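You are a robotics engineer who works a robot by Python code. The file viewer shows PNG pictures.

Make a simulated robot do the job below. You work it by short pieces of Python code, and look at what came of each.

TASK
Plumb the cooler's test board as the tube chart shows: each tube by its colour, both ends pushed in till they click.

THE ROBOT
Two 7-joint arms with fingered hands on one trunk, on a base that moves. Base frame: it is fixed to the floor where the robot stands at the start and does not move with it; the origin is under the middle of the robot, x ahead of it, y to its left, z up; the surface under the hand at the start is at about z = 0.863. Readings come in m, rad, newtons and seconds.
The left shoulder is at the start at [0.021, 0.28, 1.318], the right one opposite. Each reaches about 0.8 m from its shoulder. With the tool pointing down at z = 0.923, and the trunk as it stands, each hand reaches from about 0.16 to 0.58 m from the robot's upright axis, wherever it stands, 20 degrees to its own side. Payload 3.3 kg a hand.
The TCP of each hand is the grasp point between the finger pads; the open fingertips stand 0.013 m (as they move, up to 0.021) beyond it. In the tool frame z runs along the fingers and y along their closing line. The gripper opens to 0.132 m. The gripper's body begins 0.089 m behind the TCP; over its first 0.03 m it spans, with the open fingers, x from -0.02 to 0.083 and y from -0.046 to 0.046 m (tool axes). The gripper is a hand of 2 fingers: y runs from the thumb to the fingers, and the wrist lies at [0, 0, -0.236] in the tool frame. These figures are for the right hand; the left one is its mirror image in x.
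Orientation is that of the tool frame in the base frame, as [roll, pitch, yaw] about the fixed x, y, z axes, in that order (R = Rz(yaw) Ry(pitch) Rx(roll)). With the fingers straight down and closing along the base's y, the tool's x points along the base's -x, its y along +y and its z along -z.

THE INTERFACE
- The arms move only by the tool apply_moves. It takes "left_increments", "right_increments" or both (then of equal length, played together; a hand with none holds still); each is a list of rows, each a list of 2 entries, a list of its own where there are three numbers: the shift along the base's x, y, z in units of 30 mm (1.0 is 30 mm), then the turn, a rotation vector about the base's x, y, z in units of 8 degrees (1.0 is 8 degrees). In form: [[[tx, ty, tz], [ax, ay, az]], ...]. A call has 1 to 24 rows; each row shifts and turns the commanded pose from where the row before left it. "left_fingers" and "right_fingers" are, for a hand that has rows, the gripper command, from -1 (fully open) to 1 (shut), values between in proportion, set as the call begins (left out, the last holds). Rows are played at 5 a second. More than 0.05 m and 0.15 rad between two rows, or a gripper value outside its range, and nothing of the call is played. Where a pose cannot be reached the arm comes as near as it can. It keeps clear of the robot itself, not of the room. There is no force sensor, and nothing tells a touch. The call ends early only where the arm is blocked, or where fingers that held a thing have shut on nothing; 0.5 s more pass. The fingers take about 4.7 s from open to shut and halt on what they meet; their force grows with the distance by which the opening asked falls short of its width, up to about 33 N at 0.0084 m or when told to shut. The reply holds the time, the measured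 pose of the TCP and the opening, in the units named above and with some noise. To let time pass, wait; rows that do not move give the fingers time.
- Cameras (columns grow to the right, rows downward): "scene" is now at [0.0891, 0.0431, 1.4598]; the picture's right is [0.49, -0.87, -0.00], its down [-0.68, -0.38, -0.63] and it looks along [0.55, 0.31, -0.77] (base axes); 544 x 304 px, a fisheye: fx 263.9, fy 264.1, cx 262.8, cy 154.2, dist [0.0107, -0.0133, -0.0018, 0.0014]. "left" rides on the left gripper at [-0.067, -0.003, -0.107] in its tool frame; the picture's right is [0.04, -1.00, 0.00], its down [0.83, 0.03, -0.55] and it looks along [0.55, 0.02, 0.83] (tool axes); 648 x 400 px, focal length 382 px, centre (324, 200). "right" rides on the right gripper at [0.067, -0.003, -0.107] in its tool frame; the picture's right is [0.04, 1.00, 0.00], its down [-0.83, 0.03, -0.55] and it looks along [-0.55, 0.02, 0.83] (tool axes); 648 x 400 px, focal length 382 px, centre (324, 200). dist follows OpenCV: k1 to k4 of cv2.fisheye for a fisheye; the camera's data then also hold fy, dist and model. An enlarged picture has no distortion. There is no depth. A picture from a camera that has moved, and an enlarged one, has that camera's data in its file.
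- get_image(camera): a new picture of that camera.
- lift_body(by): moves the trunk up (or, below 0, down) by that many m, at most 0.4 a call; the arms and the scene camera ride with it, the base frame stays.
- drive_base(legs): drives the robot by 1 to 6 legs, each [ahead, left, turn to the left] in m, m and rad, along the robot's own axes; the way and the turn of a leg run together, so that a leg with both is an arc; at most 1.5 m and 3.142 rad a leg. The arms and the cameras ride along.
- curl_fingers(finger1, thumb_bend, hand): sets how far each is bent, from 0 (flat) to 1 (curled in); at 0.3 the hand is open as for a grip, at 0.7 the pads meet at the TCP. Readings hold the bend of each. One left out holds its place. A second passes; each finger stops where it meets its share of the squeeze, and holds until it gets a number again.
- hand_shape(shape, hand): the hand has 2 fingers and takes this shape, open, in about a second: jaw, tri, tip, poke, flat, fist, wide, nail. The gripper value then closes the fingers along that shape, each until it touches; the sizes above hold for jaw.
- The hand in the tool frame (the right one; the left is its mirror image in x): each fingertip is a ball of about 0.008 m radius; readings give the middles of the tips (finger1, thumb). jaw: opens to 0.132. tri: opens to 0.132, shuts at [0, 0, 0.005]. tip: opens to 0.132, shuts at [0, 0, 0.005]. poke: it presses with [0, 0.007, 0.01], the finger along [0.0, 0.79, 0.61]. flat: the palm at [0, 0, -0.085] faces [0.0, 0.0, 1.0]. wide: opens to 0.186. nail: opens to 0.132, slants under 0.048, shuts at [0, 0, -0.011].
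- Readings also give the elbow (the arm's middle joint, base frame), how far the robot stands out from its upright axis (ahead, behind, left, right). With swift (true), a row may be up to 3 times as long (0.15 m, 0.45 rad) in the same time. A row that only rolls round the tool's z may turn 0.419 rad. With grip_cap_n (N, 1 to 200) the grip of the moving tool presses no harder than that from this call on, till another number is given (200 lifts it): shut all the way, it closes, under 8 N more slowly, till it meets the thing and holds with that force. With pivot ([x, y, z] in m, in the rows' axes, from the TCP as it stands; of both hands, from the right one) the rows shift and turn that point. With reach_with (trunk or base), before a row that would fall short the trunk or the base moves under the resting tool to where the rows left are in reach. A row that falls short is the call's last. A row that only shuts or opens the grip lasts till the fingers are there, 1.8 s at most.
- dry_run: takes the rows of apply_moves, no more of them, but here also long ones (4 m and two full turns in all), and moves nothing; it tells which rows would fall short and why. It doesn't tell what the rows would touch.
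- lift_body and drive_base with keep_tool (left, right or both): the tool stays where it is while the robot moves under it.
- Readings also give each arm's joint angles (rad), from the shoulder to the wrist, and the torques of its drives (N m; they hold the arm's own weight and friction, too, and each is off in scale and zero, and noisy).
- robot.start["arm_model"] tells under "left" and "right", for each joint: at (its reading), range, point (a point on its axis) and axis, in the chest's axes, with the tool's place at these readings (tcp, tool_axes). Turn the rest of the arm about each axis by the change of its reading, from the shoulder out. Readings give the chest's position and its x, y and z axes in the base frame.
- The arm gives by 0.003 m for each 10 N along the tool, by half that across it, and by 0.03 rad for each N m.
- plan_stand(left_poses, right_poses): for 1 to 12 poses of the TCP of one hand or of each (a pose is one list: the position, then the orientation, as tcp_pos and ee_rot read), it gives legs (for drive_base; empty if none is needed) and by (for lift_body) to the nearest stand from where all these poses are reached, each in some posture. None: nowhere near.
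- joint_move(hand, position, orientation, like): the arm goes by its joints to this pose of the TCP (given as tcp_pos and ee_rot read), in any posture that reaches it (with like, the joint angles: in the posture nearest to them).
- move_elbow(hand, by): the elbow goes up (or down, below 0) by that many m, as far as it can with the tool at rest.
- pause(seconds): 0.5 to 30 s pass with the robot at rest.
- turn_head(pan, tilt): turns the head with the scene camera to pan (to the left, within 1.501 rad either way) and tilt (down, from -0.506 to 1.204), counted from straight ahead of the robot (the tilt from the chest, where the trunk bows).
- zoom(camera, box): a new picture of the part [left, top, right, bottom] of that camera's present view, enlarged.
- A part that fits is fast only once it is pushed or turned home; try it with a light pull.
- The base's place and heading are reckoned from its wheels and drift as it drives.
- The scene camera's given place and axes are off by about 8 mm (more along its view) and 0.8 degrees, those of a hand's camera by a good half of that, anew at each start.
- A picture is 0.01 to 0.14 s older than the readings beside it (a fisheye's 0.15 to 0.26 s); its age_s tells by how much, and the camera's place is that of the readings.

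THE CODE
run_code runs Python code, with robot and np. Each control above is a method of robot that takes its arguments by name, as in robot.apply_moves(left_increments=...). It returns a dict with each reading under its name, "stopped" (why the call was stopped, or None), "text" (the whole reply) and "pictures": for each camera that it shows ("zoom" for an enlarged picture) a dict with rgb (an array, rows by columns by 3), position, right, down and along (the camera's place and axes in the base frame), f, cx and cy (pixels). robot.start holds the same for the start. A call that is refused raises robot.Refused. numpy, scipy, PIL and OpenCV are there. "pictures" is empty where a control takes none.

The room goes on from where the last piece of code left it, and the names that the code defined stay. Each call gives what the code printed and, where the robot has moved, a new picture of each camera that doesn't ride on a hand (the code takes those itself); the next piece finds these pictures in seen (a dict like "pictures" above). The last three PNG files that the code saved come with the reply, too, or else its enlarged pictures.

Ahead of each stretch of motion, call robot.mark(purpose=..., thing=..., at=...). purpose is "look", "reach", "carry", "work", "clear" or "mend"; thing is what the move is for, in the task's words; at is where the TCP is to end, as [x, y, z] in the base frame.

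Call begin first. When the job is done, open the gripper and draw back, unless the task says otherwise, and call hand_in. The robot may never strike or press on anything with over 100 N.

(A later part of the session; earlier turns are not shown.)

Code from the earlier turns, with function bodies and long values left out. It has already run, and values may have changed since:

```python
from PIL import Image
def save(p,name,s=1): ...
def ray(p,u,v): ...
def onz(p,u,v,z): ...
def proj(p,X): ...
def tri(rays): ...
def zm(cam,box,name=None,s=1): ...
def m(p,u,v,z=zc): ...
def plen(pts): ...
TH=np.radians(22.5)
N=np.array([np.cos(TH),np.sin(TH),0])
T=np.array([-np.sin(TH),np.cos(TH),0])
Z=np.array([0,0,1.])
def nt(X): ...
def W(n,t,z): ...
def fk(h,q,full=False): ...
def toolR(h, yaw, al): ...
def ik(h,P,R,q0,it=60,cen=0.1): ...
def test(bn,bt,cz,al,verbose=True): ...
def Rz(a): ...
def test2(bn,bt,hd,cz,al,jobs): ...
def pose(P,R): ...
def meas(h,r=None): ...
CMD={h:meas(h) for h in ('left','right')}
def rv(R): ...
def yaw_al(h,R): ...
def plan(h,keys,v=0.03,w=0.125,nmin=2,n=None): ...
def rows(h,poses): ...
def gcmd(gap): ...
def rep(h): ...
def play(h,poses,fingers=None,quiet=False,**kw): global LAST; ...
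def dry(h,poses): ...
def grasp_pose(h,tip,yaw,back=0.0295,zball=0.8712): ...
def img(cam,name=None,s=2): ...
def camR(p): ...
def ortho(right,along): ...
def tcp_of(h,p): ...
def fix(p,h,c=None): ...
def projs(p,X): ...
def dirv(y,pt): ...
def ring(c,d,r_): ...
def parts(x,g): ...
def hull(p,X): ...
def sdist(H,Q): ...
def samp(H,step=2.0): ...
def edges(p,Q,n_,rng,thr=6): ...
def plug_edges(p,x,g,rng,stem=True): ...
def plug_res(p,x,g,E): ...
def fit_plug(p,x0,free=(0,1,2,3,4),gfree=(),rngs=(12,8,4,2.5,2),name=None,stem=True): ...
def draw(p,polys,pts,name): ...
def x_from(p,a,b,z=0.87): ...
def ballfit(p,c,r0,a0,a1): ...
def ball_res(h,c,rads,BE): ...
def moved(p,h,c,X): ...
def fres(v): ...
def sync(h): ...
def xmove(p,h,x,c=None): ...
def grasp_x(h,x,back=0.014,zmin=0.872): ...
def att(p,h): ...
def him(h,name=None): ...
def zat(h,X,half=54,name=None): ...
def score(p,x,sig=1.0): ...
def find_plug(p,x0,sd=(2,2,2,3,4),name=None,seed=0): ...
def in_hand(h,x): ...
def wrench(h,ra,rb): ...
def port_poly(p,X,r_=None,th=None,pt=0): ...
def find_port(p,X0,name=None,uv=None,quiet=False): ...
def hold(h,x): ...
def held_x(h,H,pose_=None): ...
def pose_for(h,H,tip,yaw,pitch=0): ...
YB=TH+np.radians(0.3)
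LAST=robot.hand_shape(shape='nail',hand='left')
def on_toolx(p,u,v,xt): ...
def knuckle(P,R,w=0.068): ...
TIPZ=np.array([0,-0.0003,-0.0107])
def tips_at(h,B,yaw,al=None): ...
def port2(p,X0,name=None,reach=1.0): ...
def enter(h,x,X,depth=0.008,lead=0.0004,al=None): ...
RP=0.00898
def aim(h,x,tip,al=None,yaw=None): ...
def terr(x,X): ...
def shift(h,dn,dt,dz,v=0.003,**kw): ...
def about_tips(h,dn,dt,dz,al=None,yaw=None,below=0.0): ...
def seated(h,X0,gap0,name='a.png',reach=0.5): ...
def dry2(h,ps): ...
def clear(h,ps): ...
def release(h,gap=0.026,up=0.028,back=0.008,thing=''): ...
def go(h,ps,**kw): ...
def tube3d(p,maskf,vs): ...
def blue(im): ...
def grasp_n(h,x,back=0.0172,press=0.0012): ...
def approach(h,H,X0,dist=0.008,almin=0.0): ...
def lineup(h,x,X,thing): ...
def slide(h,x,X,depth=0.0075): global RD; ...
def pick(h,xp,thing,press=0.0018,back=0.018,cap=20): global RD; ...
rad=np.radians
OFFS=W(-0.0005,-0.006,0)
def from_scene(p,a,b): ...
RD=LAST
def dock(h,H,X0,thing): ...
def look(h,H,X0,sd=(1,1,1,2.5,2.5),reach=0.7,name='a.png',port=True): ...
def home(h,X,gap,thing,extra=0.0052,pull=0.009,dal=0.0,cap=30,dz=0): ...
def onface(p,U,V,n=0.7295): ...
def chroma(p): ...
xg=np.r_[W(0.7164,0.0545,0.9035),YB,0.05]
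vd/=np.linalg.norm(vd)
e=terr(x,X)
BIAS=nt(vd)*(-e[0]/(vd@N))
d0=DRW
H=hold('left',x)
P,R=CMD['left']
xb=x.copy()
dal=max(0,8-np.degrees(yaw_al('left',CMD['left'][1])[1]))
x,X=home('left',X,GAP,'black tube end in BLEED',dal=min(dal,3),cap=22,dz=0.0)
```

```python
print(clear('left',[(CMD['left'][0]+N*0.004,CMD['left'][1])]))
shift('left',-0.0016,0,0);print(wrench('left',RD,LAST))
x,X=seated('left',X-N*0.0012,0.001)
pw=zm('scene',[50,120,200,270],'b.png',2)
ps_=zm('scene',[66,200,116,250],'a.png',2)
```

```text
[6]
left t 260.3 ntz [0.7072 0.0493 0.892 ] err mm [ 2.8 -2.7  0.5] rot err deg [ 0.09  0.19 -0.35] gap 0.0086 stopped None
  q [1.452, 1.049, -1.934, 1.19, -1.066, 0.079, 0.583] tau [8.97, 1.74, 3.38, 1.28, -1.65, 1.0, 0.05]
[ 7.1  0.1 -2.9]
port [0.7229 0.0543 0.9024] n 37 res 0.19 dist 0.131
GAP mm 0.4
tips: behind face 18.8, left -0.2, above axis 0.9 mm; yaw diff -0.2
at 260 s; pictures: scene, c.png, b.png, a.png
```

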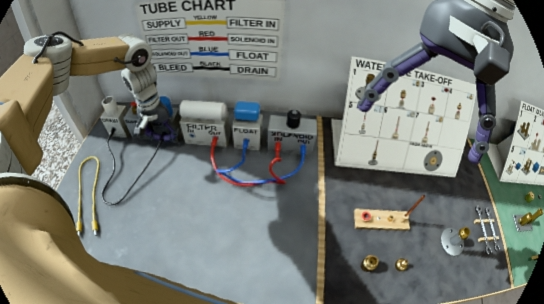

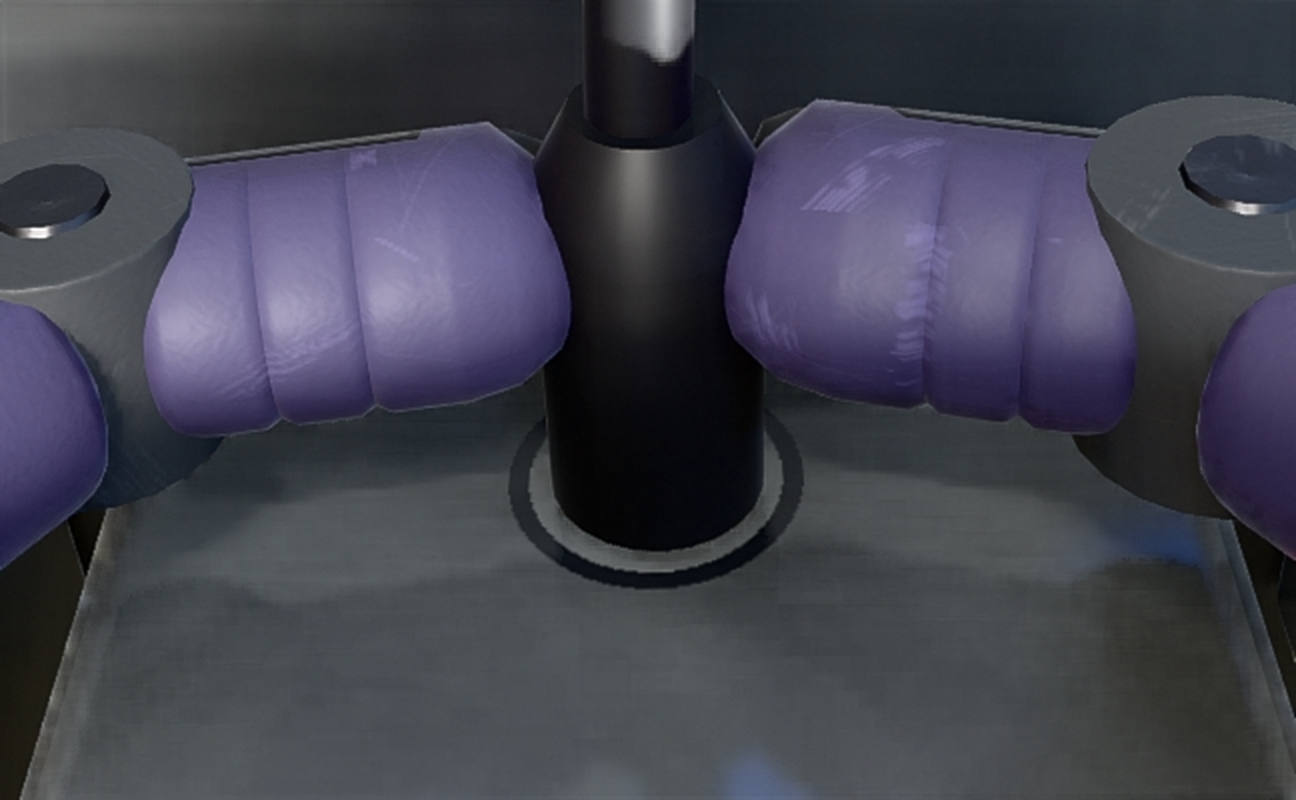

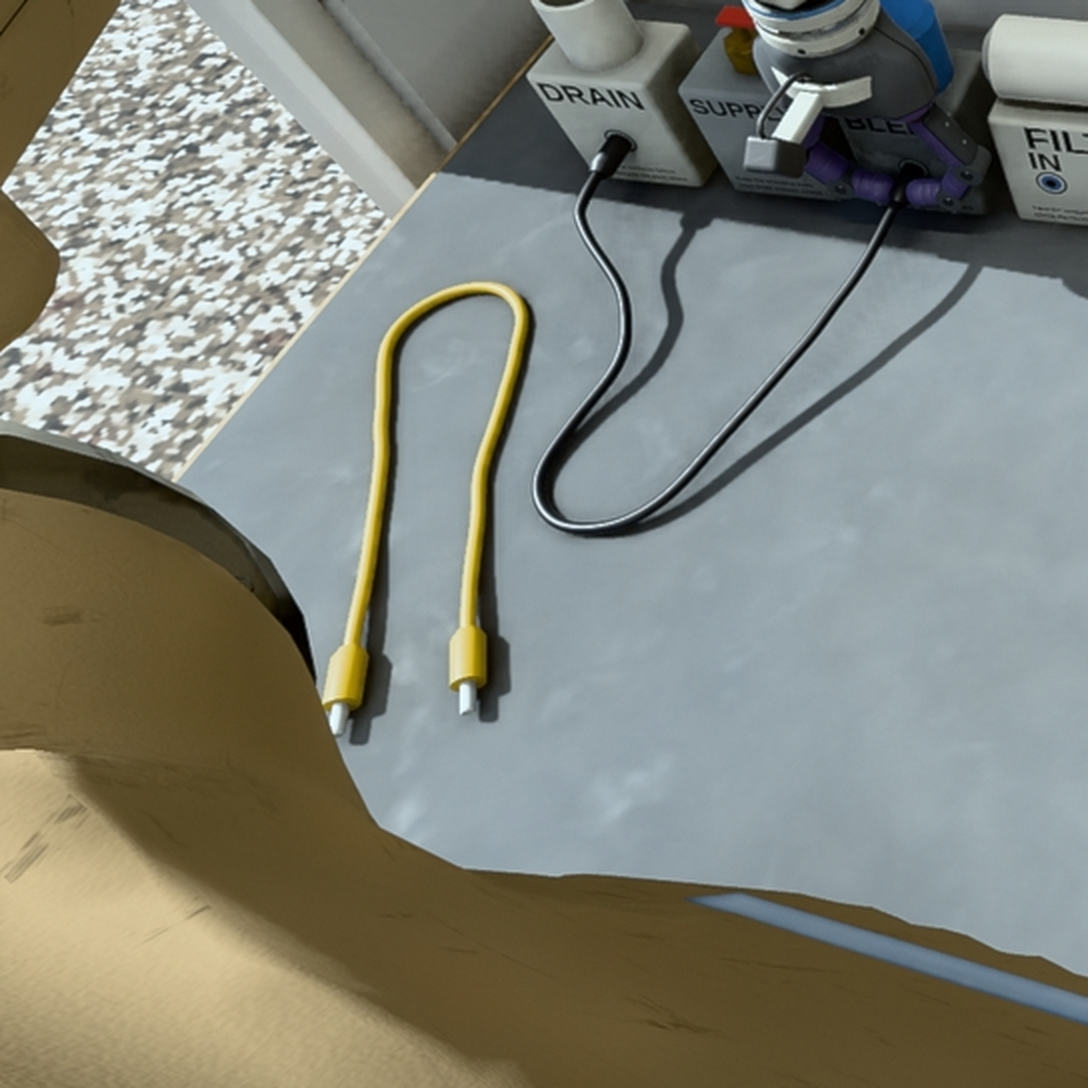

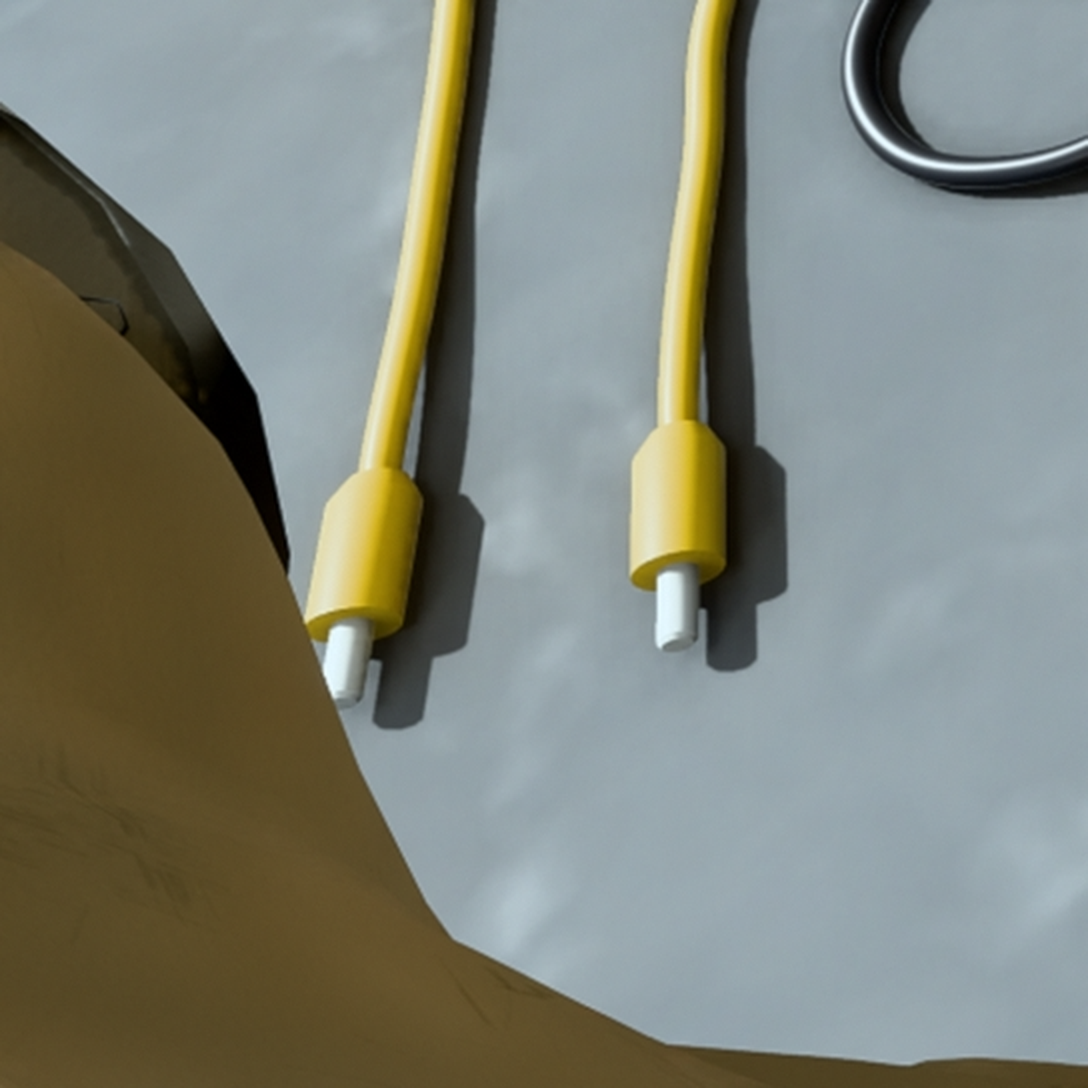

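```python
xY2=from_scene(ps_,(677,644),(679,428));xY1=from_scene(ps_,(342,700),(380,475))
for uv in [(470,620),(482,470),(522,330),(480,288),(385,360),(375,520),(352,640)]:print('Y',nt(m(pw,*uv,z=0.868)+OFFS))
for uv,z in [((582,215),0.9),((626,320),0.895),((585,415),0.875),((540,490),0.867),((590,528),0.867),((660,500),0.875),((790,355),0.89),((885,215),0.9)]:print('K',nt(m(pw,*uv,z=z)+OFFS))
xY2[:3]+=W(-0.002,-0.005,-0.003);AL=rad(1)
G=grasp_n('left',xY2)
k1=[tips_at('left',W(0.70,0.053,0.94),TH,rad(3)),tips_at('left',W(0.62,0.07,0.958),TH-rad(30),rad(3)),tips_at('left',W(0.49,0.12,0.94),TH-rad(105),rad(2)),(G[0]+Z*0.030,G[1]),G]
k2=[(G[0]+Z*0.016,G[1]),tips_at('left',W(0.43,0.10,0.897),TH-rad(115)),tips_at('left',W(0.51,0.07,0.915),TH-rad(60)),tips_at('left',W(0.61,0.12,0.925),TH-rad(12),rad(3)),tips_at('left',W(0.685,0.148,0.903),TH,rad(4))]
dry2('left',plan('left',k1+k2,v=0.03,w=0.147))
```

```text
[0.4048 0.1721 0.87  ] 210.81168619448232 (0.3, 0.79)
[0.3898 0.2285 0.87  ] 207.23692659214836 (0.69, 0.74)
Y [0.4368 0.1923 0.868 ]
Y [0.5197 0.2373 0.868 ]
Y [0.6137 0.2698 0.868 ]
Y [0.6414 0.3144 0.868 ]
Y [0.5833 0.3387 0.868 ]
Y [0.484 0.277 0.868]
Y [0.42   0.2456 0.868 ]
K [0.6817 0.2519 0.9   ]
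K [0.6106 0.1873 0.895 ]
K [0.5567 0.1934 0.875 ]
K [0.512 0.199 0.867]
K [0.4933 0.1593 0.867 ]
K [0.5101 0.1241 0.875 ]
K [0.6008 0.0845 0.89  ]
K [0.7035 0.064  0.9   ]
21 every row is in reach
left fingertips at the last pose, as now bent (base frame): [[0.58, 0.387, 0.905], [0.571, 0.409, 0.905]]
at 260 s; pictures: scene
```

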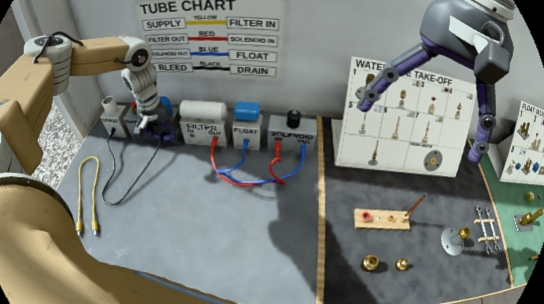

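```python
release('left',gap=0.027,up=0.036,back=0.010,thing='black tube end in BLEED')
if not LAST['stopped']:
    PS=W(0.7266,0.149,0.901);PFI=W(0.729,-0.034,0.9015);PB=W(0.728,0.0542,0.9007)
    pS=zat('left',PS,54);pF=zat('left',PFI,54);pB=zat('left',PB-N*0.008,70);pall=him('left')
    Image.fromarray(np.vstack([np.hstack([pS['rgb'],pF['rgb']]),np.hstack([pB['rgb'],pall['rgb']])]).astype(np.uint8)).save('b.png')
    G=grasp_n('left',xY2)
    robot.mark(purpose='reach',thing='yellow tube, first end',at=G[0].tolist())
    go('left',plan('left',k1[1:4],v=0.03,w=0.147))
    p=zat('left',xY2[:3]-dirv(*xY2[3:])*0.008,100);xp=find_plug(p,xY2,sd=(2.5,2.5,1.5,2,1.5),name='a.png');him('left','c.png')
```

```text
left t 263.1 ntz [0.6941 0.05   0.9277] err mm [-0.3 -2.   0.2] rot err deg [ 0.2   0.25 -0.35] gap 0.0275 stopped None
  q [1.543, 1.129, -1.899, 1.333, -1.182, 0.035, 0.62] tau [10.45, -0.01, 5.21, -0.35, -0.02, 0.15, 0.06]
left t 267.8 ntz [0.4151 0.1742 0.8873] err mm [-2.2 -1.8  2.2] rot err deg [ 0.1  -0.1   0.12] gap 0.0272 stopped None
  q [1.504, 2.049, -2.154, 2.054, -0.977, -0.244, -2.29] tau [-0.6, 0.02, 4.01, 1.06, 0.06, 0.04, 0.08]
plug F [0.4028 0.1563 0.8676] yaw-TH -147.49 pitch -0.25 (0.25, 0.98) [0.97, 0.96, 0.35]
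at 268 s; pictures: scene, b.png, a.png, c.png
```

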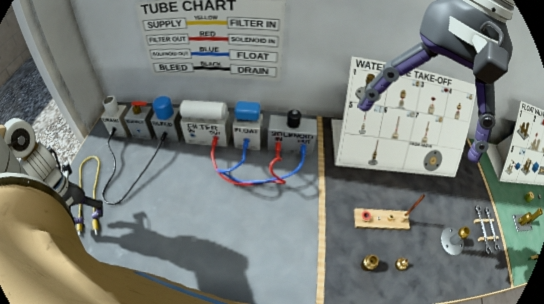

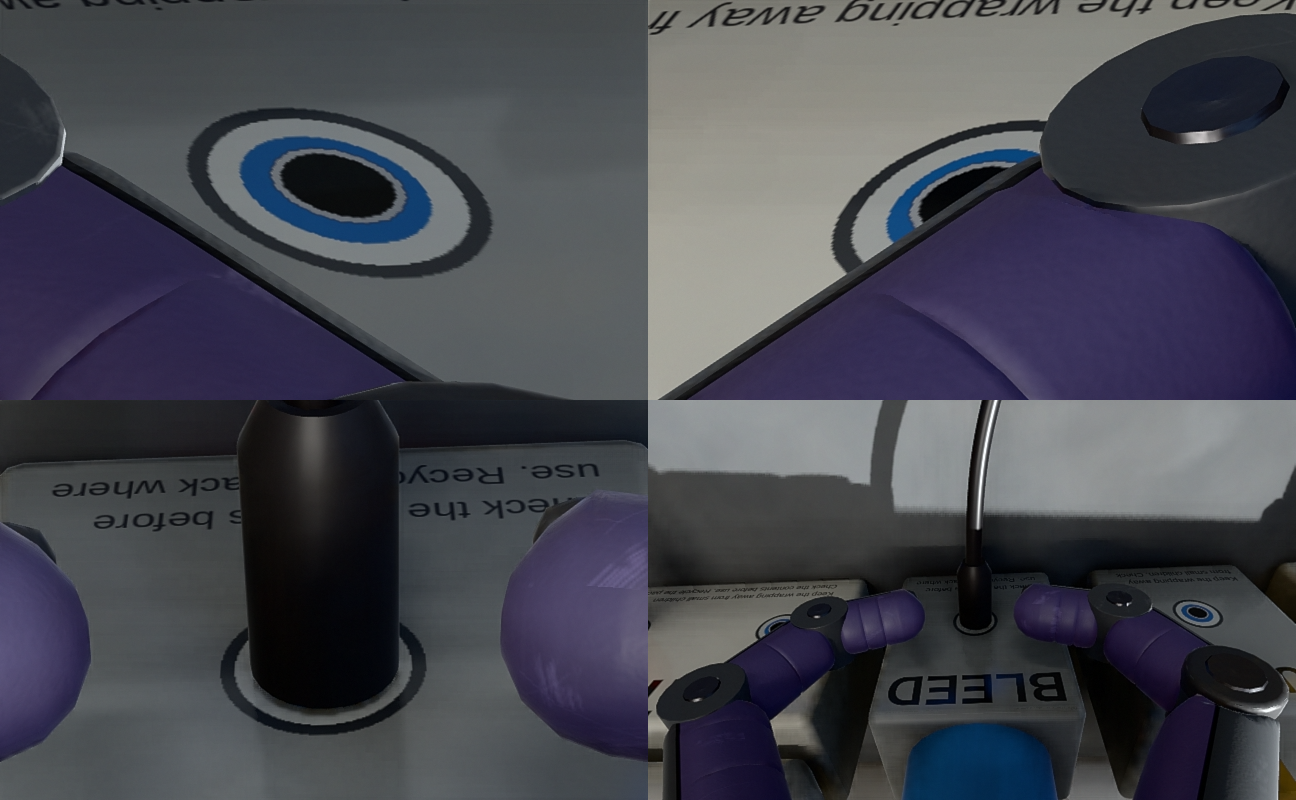

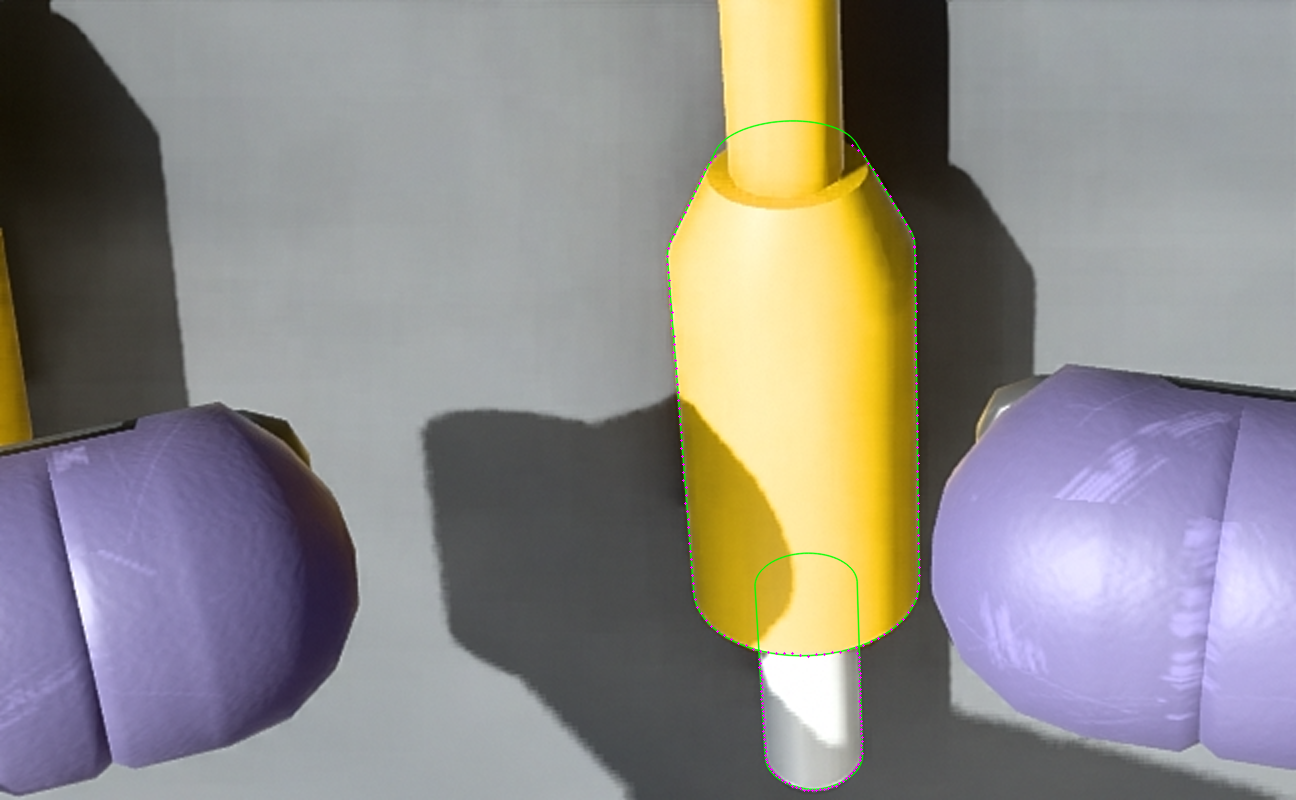

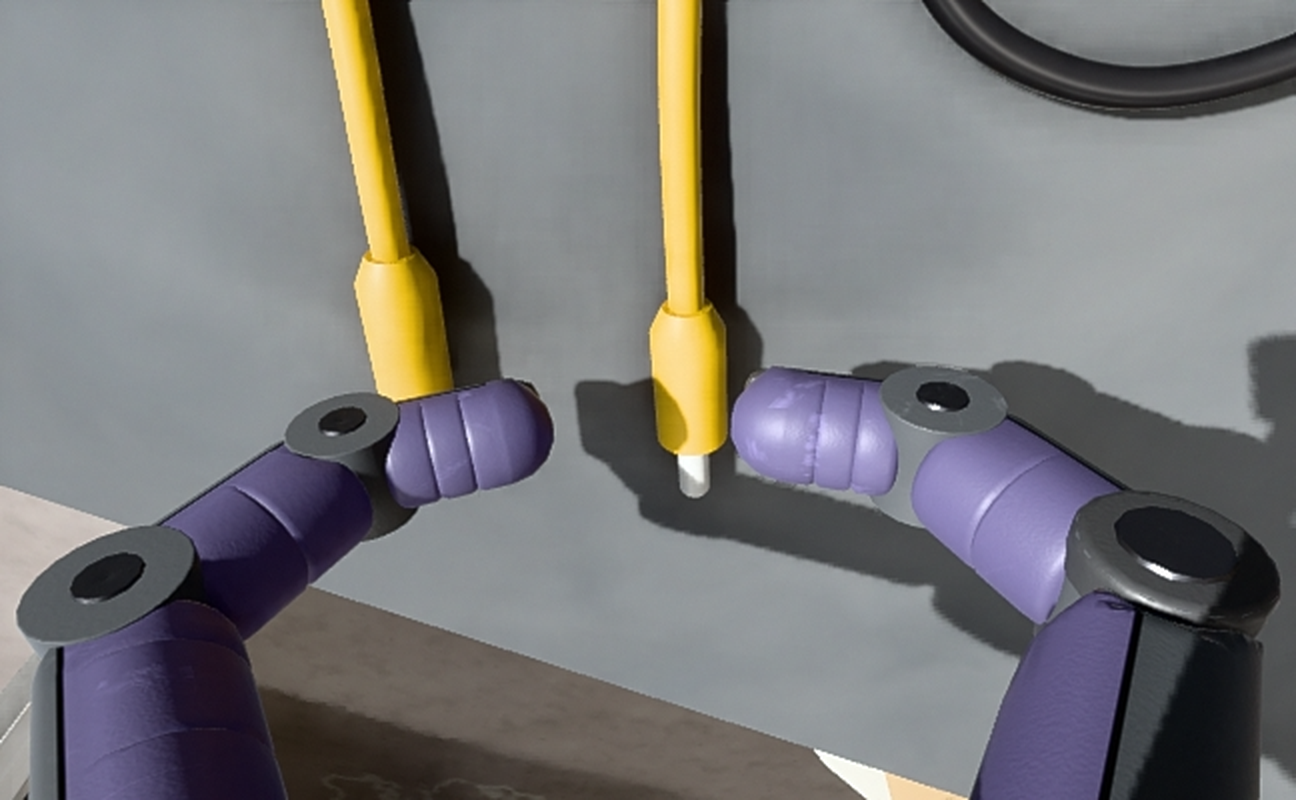

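```python
ph=him('left');P,R=CMD['left']
def tool_pt(p,U,V,xt):
    d=np.array(p['along'])+np.array(p['right'])*(U/2-p['cx'])/p['f']+np.array(p['down'])*(V/2-p['cy'])/p['f'];o=R.T@(np.array(p['position'])-P);d=R.T@d;return (o+d*(xt-o[0])/d[0])*1000
for xt in(-0.009,-0.011):
    print([tool_pt(ph,*uv,xt).round(1) for uv in[(342,420),(286,432),(396,412),(940,397),(1006,405)]])
print(TIPZ)
a=m(ph,386,255,z=xp[2]);b=m(ph,412,392,z=xp[2]);d=dirv(xp[3],0);l=np.cross(Z,d)
print('Y1 rear: along,left',(a-xp[:3])@d,(a-xp[:3])@l,'front',(b-xp[:3])@d,(b-xp[:3])@l,nt(a),nt(b))
XS=find_port(pS,PS,uv=np.array([340,190.]));XB=port2(pB,PB,reach=0.6)
```

```text
[array([ -9. ,  40.8, -19.1]), array([ -9. ,  47.7, -21.6]), array([ -9. ,  33.6, -17.5]), array([ -9. , -42.9, -17.4]), array([ -9. , -51.1, -19.7])]
[array([-11. ,  39.2, -22. ]), array([-11. ,  46. , -24.4]), array([-11. ,  32.3, -20.4]), array([-11. , -41.7, -20.3]), array([-11. , -49.6, -22.6])]
[ 0.     -0.0003 -0.0107]
Y1 rear: along,left -0.04218383057420703 -0.051528691937731526 front -0.013551441821683278 -0.054102932238034064 [0.4107 0.2224 0.8676] [0.3851 0.2092 0.8676]
port [0.7242 0.1483 0.9027] n 72 res 0.9 dist 0.1885
port [0.7261 0.0539 0.9029] n 49 res 0.44 dist 0.1661
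at 268 s; pictures: none, as the robot has not moved
```

```python
pw=zm('scene',[95,105,235,165],'b.png',2)
tiles=[];res={}
for nm,uv in [('DRAIN',(113.5,129.5)),('SUPPLY',(137.5,131.5)),('BLEED',(163.5,134)),('FIN',(192.5,136)),('FOUT',(214,138.5))]:
    o=[]
    for k in range(3):
        p=zm('scene',[uv[0]-16+k*.3,uv[1]-16,uv[0]+16+k*.3,uv[1]+16])
        X0=W(*onface(p,2*p['cx'],2*p['cy'],n=0.741));Xs=port2(p,X0,reach=1.2)
        c=np.array(p['position']);o.append(RP*(0.741-0.01*(Xs@T)-c@N)/((Xs-c)@N))
    draw(p,[port_poly(p,Xs)],p['portE'],'t.png');tiles.append(np.array(Image.open('t.png').resize((400,400))));print(nm,np.round(np.array(o)*1000,3))
Image.fromarray(np.hstack(tiles)).save('a.png')
```

```text
port [ 0.6984 -0.2319  0.8962] n 26 res 0.48 dist 0.7304
port [ 0.8842 -0.2065  0.6655] n 32 res 0.31 dist 1.0277
port [ 0.7278 -0.2281  0.8624] n 23 res 0.46 dist 0.7753
DRAIN [9.857 7.018 9.265]
port [ 0.2605 -0.2893  1.4428] n 17 res 15.99 dist 0.0285
port [ 0.2689 -0.2882  1.4324] n 19 res 10.03 dist 0.0417
port [ 0.6075 -0.2447  1.0202] n 16 res 0.46 dist 0.5764
SUPPLY [203.802 148.022  12.287]
port [ 0.7378 -0.2242  0.8445] n 13 res 0.4 dist 0.7958
port [ 0.8589 -0.2083  0.6998] n 16 res 0.39 dist 0.9851
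port [ 0.2957 -0.2866  1.3815] n 12 res 0.02 dist 0.0976
BLEED [ 9.078  7.304 78.991]
port [ 0.7468 -0.2247  0.8456] n 24 res 0.35 dist 0.8006
port [ 0.7578 -0.2234  0.8367] n 24 res 0.48 dist 0.8145
port [ 0.2577 -0.2932  1.4286] n 24 res 4.27 dist 0.037
FIN [  8.917   8.729 233.333]
port [ 0.7676 -0.222   0.8229] n 16 res 0.39 dist 0.8315
port [ 0.6409 -0.2402  0.9733] n 14 res 0.45 dist 0.6339
port [ 0.2867 -0.288   1.3937] n 12 res 0.02 dist 0.0824
FOUT [ 8.566 11.266 93.688]
at 268 s; pictures: b.png, t.png, a.png
```

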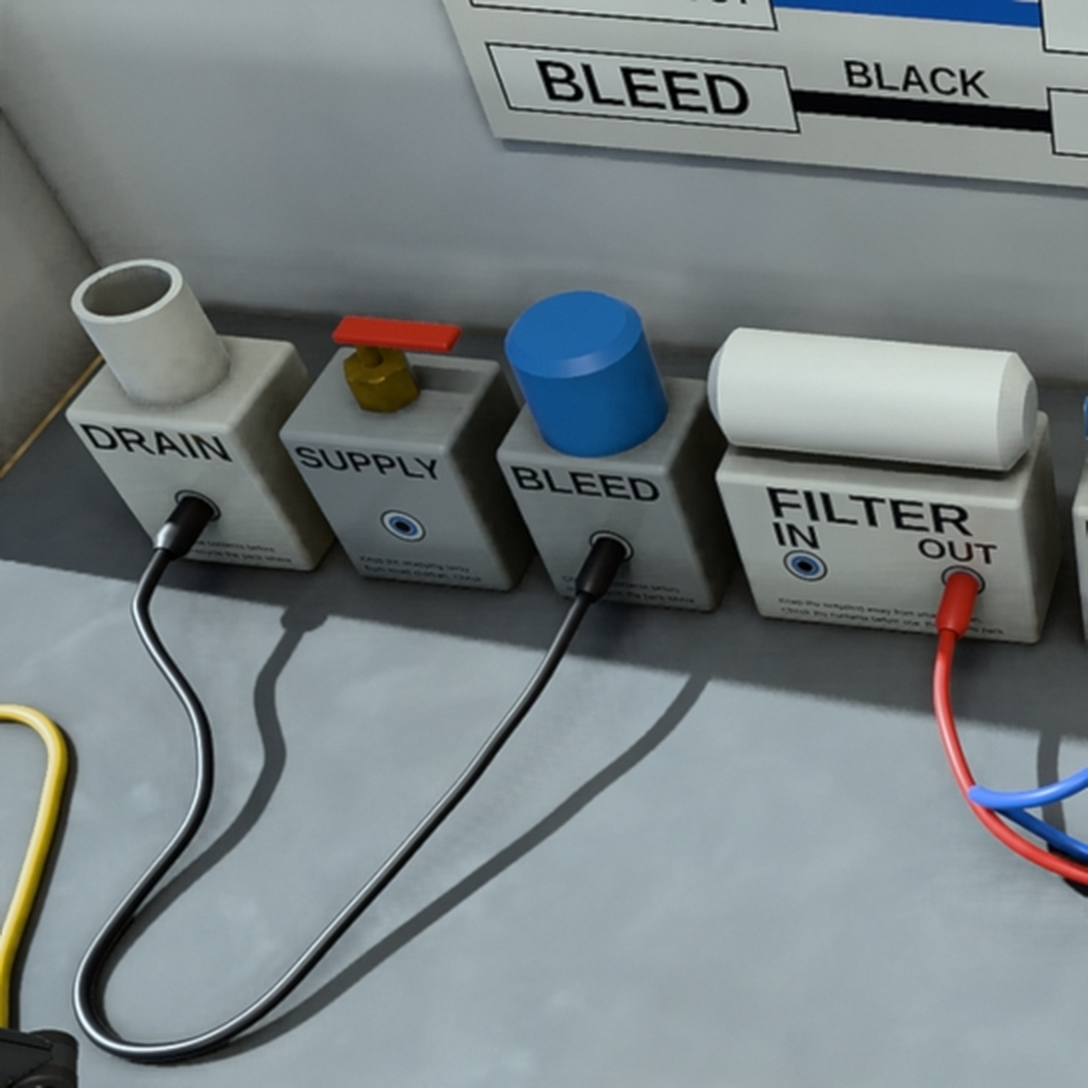

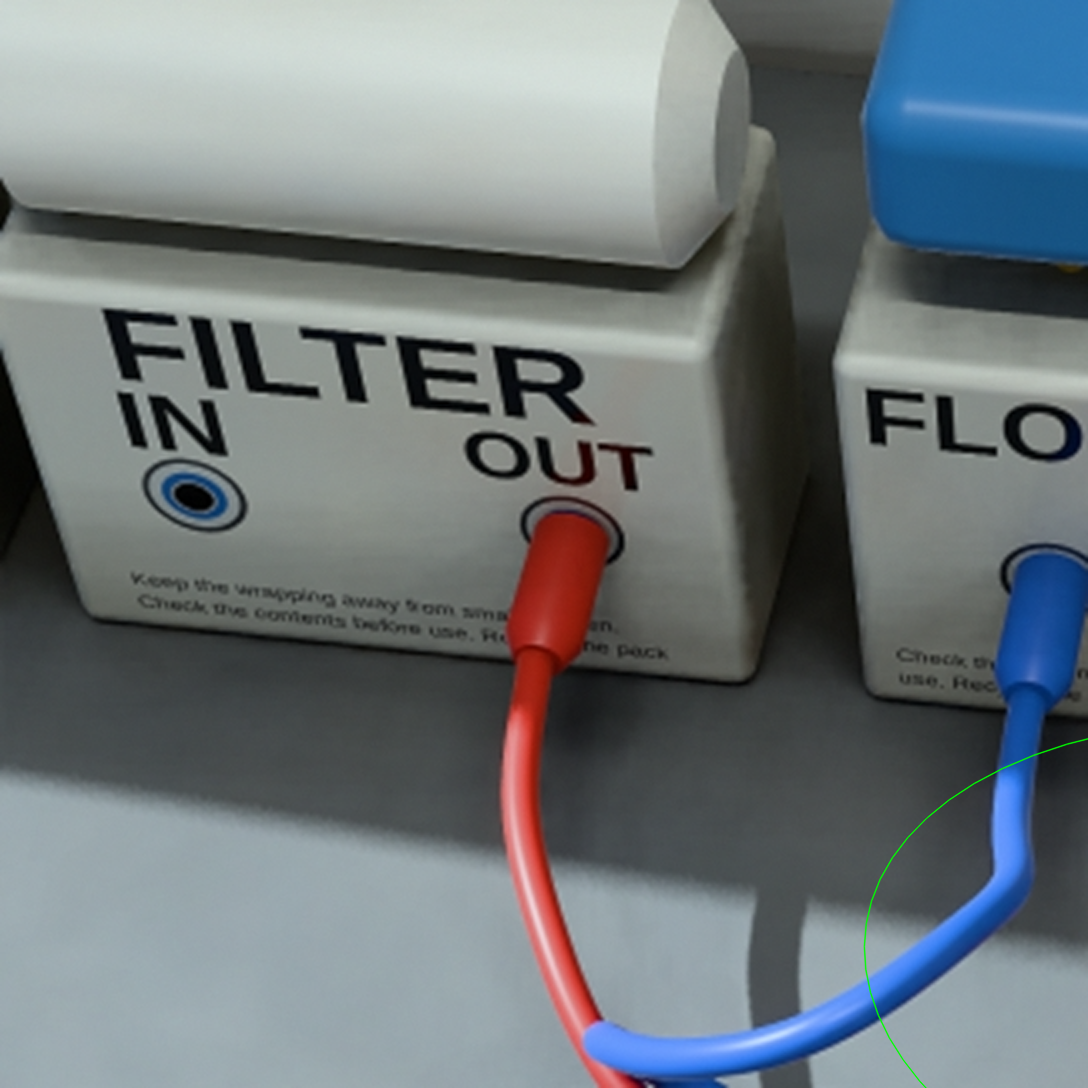

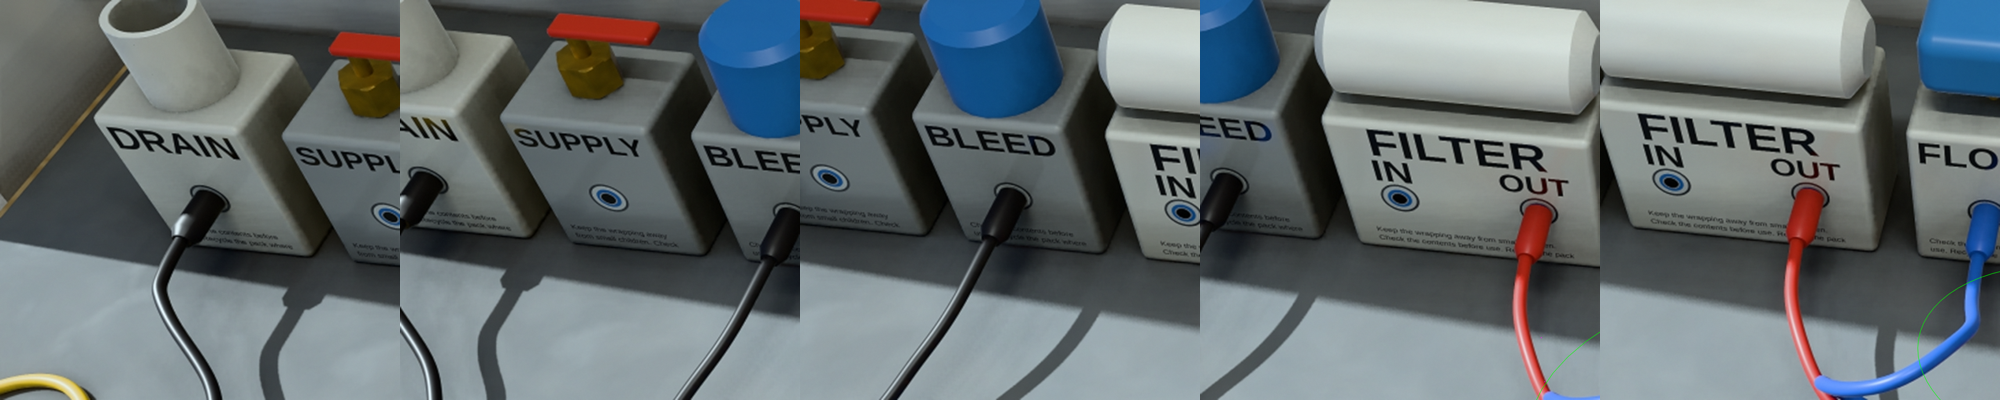

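```python
tiles=[]
for nm,uv,UV in [('DRAIN',(113.5,129.5),(198,505)),('SUPPLY',(137.5,131.5),(403,526)),('BLEED',(163.5,134),(611,547)),('FIN',(192.5,136),(805,566)),('FOUT',(214,138.5),(963,581))]:
    o=[];X0=W(*onface(pw,*UV,n=0.741))
    for k in range(4):
        p=zm('scene',[uv[0]-16+k*.3,uv[1]-16,uv[0]+16+k*.3,uv[1]+16])
        Xs=find_port(p,X0,uv=projs(p,X0)[0],quiet=True)
        c=np.array(p['position']);o.append(RP*(0.741-0.01*(X0@T)-c@N)/((Xs-c)@N))
    draw(p,[port_poly(p,Xs)],p['portE'],'a.png');tiles.append(np.array(Image.open('a.png'))[420:680,420:680]);print(nm,nt(X0),np.round(np.array(o)*1000,3))
Image.fromarray(np.hstack(tiles)).save('a.png')
```

```text
DRAIN [0.741  0.2604 0.9075] [9.167 9.182 9.148 9.177]
SUPPLY [0.741  0.1625 0.9052] [9.416 9.415 9.415 9.407]
BLEED [0.741  0.0644 0.9032] [9.349 9.346 9.352 9.348]
FIN [ 0.741  -0.026   0.9017] [9.277 9.277 9.276 9.277]
FOUT [ 0.741  -0.0987  0.9008] [9.248 9.252 9.249 9.247]
at 268 s; pictures: a.png
```

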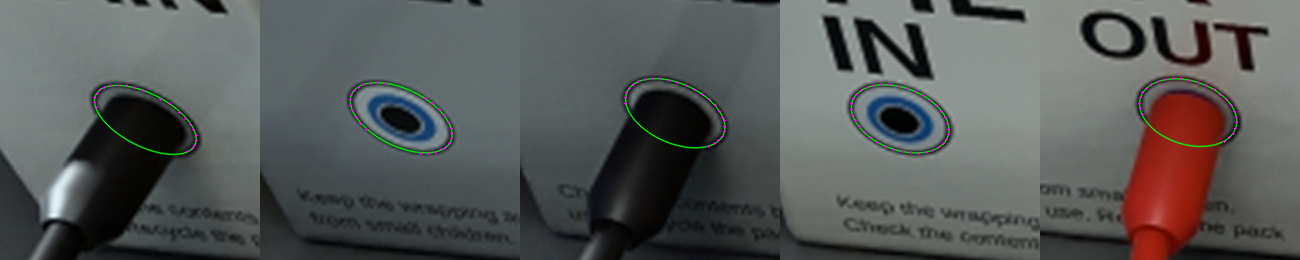

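```python
RP=0.00916;PS=W(0.7270,0.1495,0.9007)
def slide(h,x,X,depth=0.008):
    global RD
    e=terr(x,X);P,R=CMD[h];RD=LAST;up=0.031*np.tan(x[4])
    ks=[(P+W(max(0,-e[0]-0.001),-e[1],-e[2]+0.0002),R),(P+W(-e[0]+0.003,-e[1],-e[2]-0.0003),R),(P+W(-e[0]+depth,-e[1],-e[2]+up*0.7),R)]
    play(h,plan(h,ks,v=0.0025));print('force',wrench(h,RD,LAST))
    return seated(h,X+N*0.001,0.008,name='b.png')
xq=xp.copy();xq[:3]+=np.cross(Z,dirv(xp[3],0))*0.0012;AL=0.
x,H=pick('left',xq,'yellow tube, first end',press=0.0022,back=0.0178);draw(*DRW)
```

```text
left t 269.2 ntz [0.4171 0.1616 0.86  ] err mm [-1.2 -3.5  5.3] rot err deg [ 0.12 -0.13 -0.43] gap 0.0292 stopped None
  q [1.539, 1.96, -2.334, 2.025, -0.824, -0.311, -2.248] tau [-0.71, -0.37, 2.04, 1.4, 0.0, 0.72, 0.0]
force [ 1.   2.5 10.4] [[-0.0003, 0.0217, -0.0121], [-0.0005, -0.0225, -0.0122]]
plug F [0.4018 0.1573 0.8651] yaw-TH -147.23 pitch -0.55 (0.25, 1.0) [0.97, 0.97, 0.97]
tips: behind face 18.5, left 2.8, above axis 1.6 mm; yaw diff 0.3
left t 271.1 ntz [0.4185 0.1625 0.8581] err mm [ 0.2 -2.5  3.4] rot err deg [-0.05 -0.1   0.03] gap 0.0111 stopped None
  q [1.541, 1.96, -2.34, 2.023, -0.815, -0.307, -2.244] tau [-1.88, 1.02, 2.72, 0.7, -0.66, -0.2, -0.02]
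plug F [0.4042 0.1535 0.8665] yaw-TH -147.64 pitch -0.67 (0.26, 0.93) [0.75, 0.75, 0.74]
tips: behind face 18.2, left -0.1, above axis 1.1 mm; yaw diff -0.1
tip - port mm [-10.24 -11.83   1.28] cpu 3.58
at 271 s; pictures: scene, a.png, b.png
```

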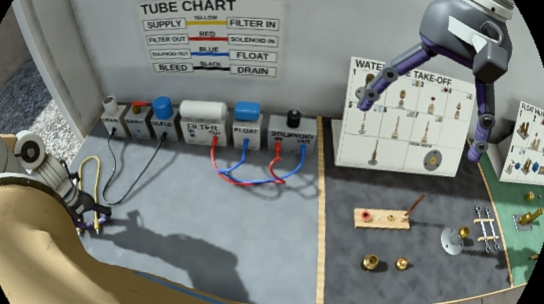

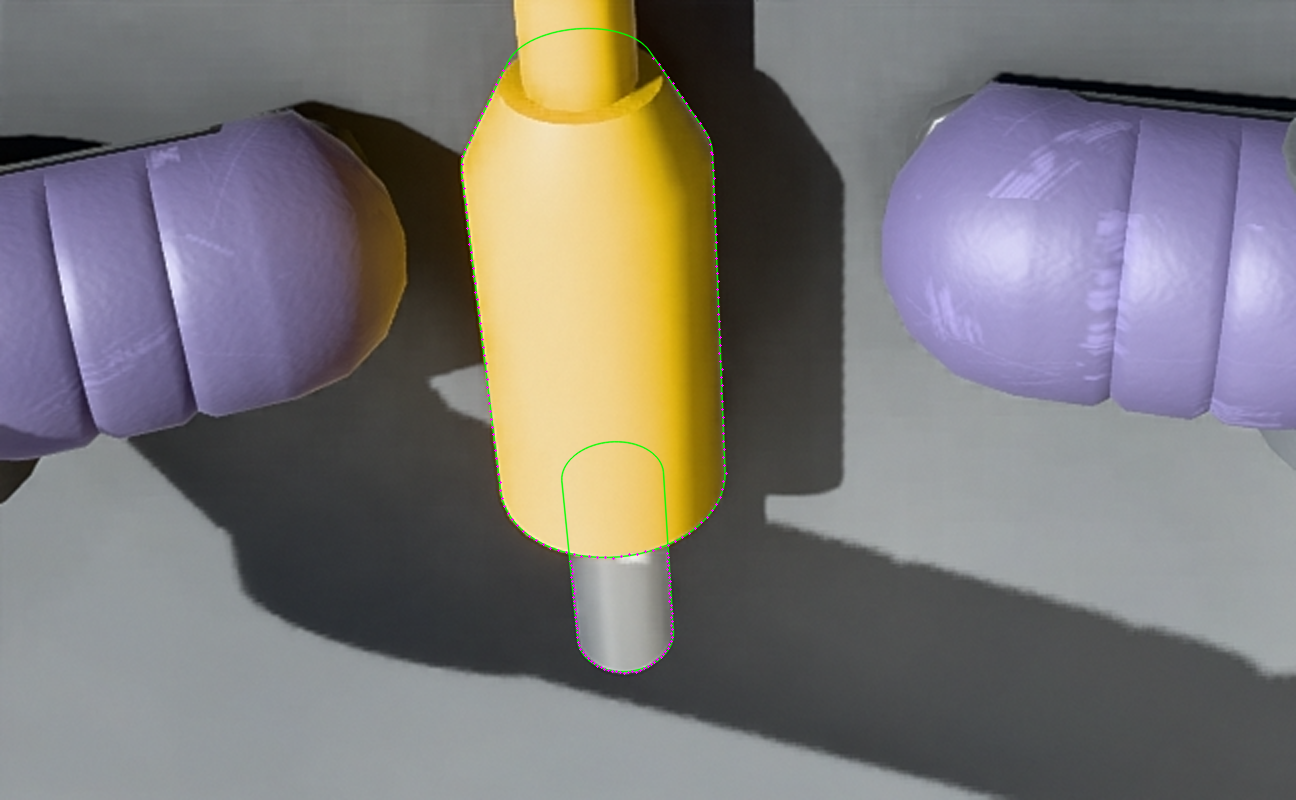

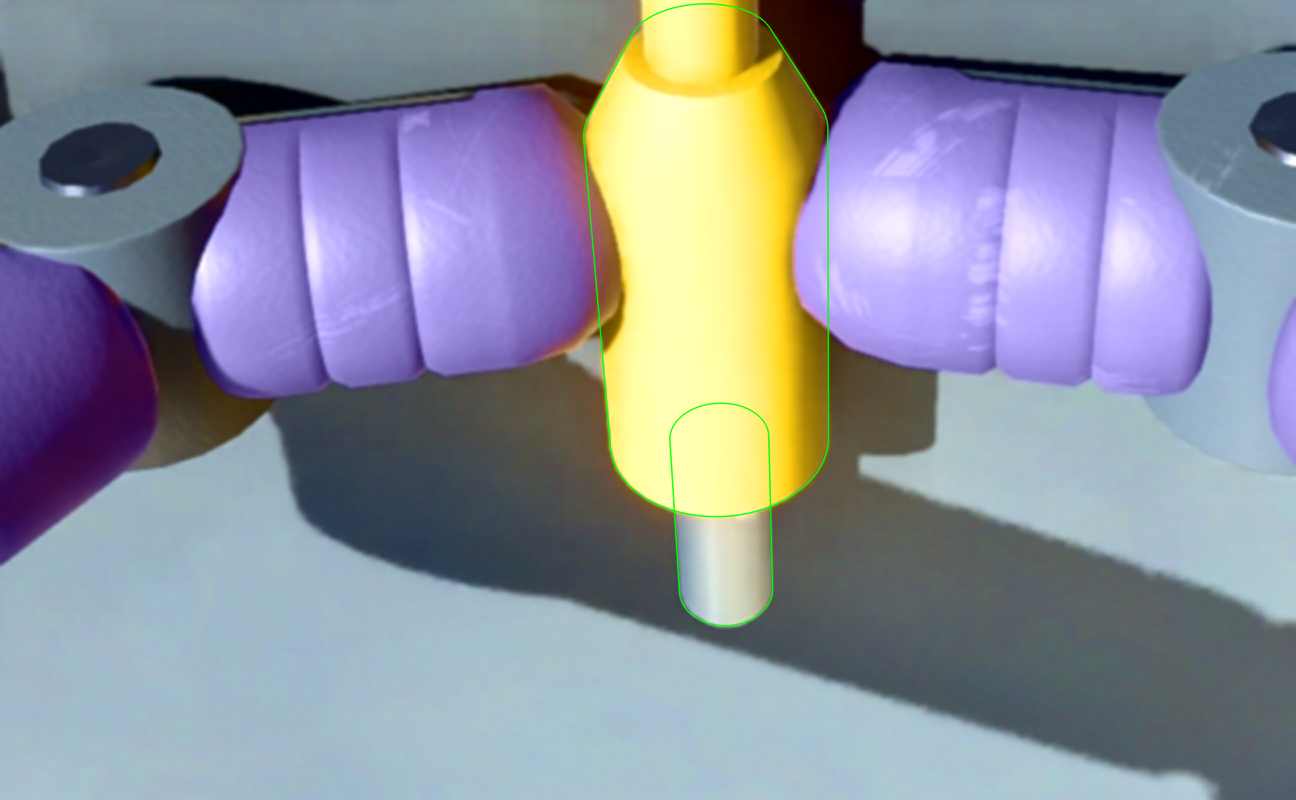

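```python
chroma_=chroma
def chroma(p):return p
P,R=CMD['left'];A=approach('left',H,PS,dist=0.009,almin=rad(3))
ks=[(P+W(0.001,-0.002,0.018),R),tips_at('left',W(0.44,0.125,0.898),TH-rad(115)),tips_at('left',W(0.505,0.10,0.915),TH-rad(62),rad(1)),tips_at('left',W(0.60,0.125,0.922),TH-rad(15),rad(3)),tips_at('left',W(0.66,0.146,0.911),TH-rad(2),rad(3)),A]
ps=plan('left',ks,v=0.025,w=0.13);print(len(ps),clear('left',ps))
robot.mark(purpose='carry',thing='yellow tube, first end to SUPPLY',at=A[0].tolist())
go('left',ps)
x,X=dock('left',H,PS,'yellow tube end into SUPPLY');draw(*DRW)
```

```text
24 [234 236 238 240 236 227 217 209 200 191 181 172 164 157 149 141 133 123 111  95  76  56  39  31]
left t 276.4 ntz [0.6855 0.1443 0.8881] err mm [-0.1 -2.8  0.8] rot err deg [ 0.15 -0.09 -0.02] gap 0.0094 stopped None
  q [1.482, 1.206, -2.082, 1.121, -0.955, 0.19, 0.398] tau [9.36, 1.29, 4.26, -0.9, 0.09, 0.0, 0.09]
plug F [0.7048 0.1486 0.8984] yaw -0.45 pitch 8.66 (0.49, 0.89) 0.64
tips: behind face 19.0, left -0.3, above axis 4.6 mm; yaw diff -0.9
port [0.7271 0.1496 0.9005] n 63 res 0.23 dist 0.1467
tip - port mm [-7.48 -1.17  0.12] cpu 0.35
left t 277.5 ntz [0.6905 0.1459 0.8895] err mm [ 0.5 -1.9  0.5] rot err deg [ 0.26  0.01 -0.26] gap 0.0094 stopped None
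  q [1.477, 1.121, -2.107, 0.97, -1.009, 0.295, 0.358] tau [9.72, 1.2, 3.37, -1.18, -0.06, -0.03, 0.06]
plug F [0.7082 0.1496 0.9   ] yaw 0.08 pitch 0.77 (0.24, 0.91) 0.69
tips: behind face 17.9, left -0.4, above axis 2.0 mm; yaw diff -1.1
port [0.7271 0.1493 0.8995] n 63 res 0.36 dist 0.1434
tip - port mm [-3.92  0.35  0.7 ] cpu 0.29
left t 279.2 ntz [0.6958 0.1466 0.8888] err mm [-6.1 -0.8  0.2] rot err deg [ 0.37  0.35 -0.38] gap 0.0091 stopped None
  q [1.452, 1.065, -2.122, 0.871, -1.007, 0.349, 0.339] tau [15.19, -1.33, 6.65, -4.3, 3.95, -0.95, 0.04]
force [-14.3  -0.1  -0.5]
port [0.7332 0.148  0.9007] n 63 res 0.35 dist 0.138
GAP mm 4.1
tips: behind face 26.8, left 1.2, above axis 0.4 mm; yaw diff -0.9
at 279 s; pictures: scene, b.png, c.png, a.png
```

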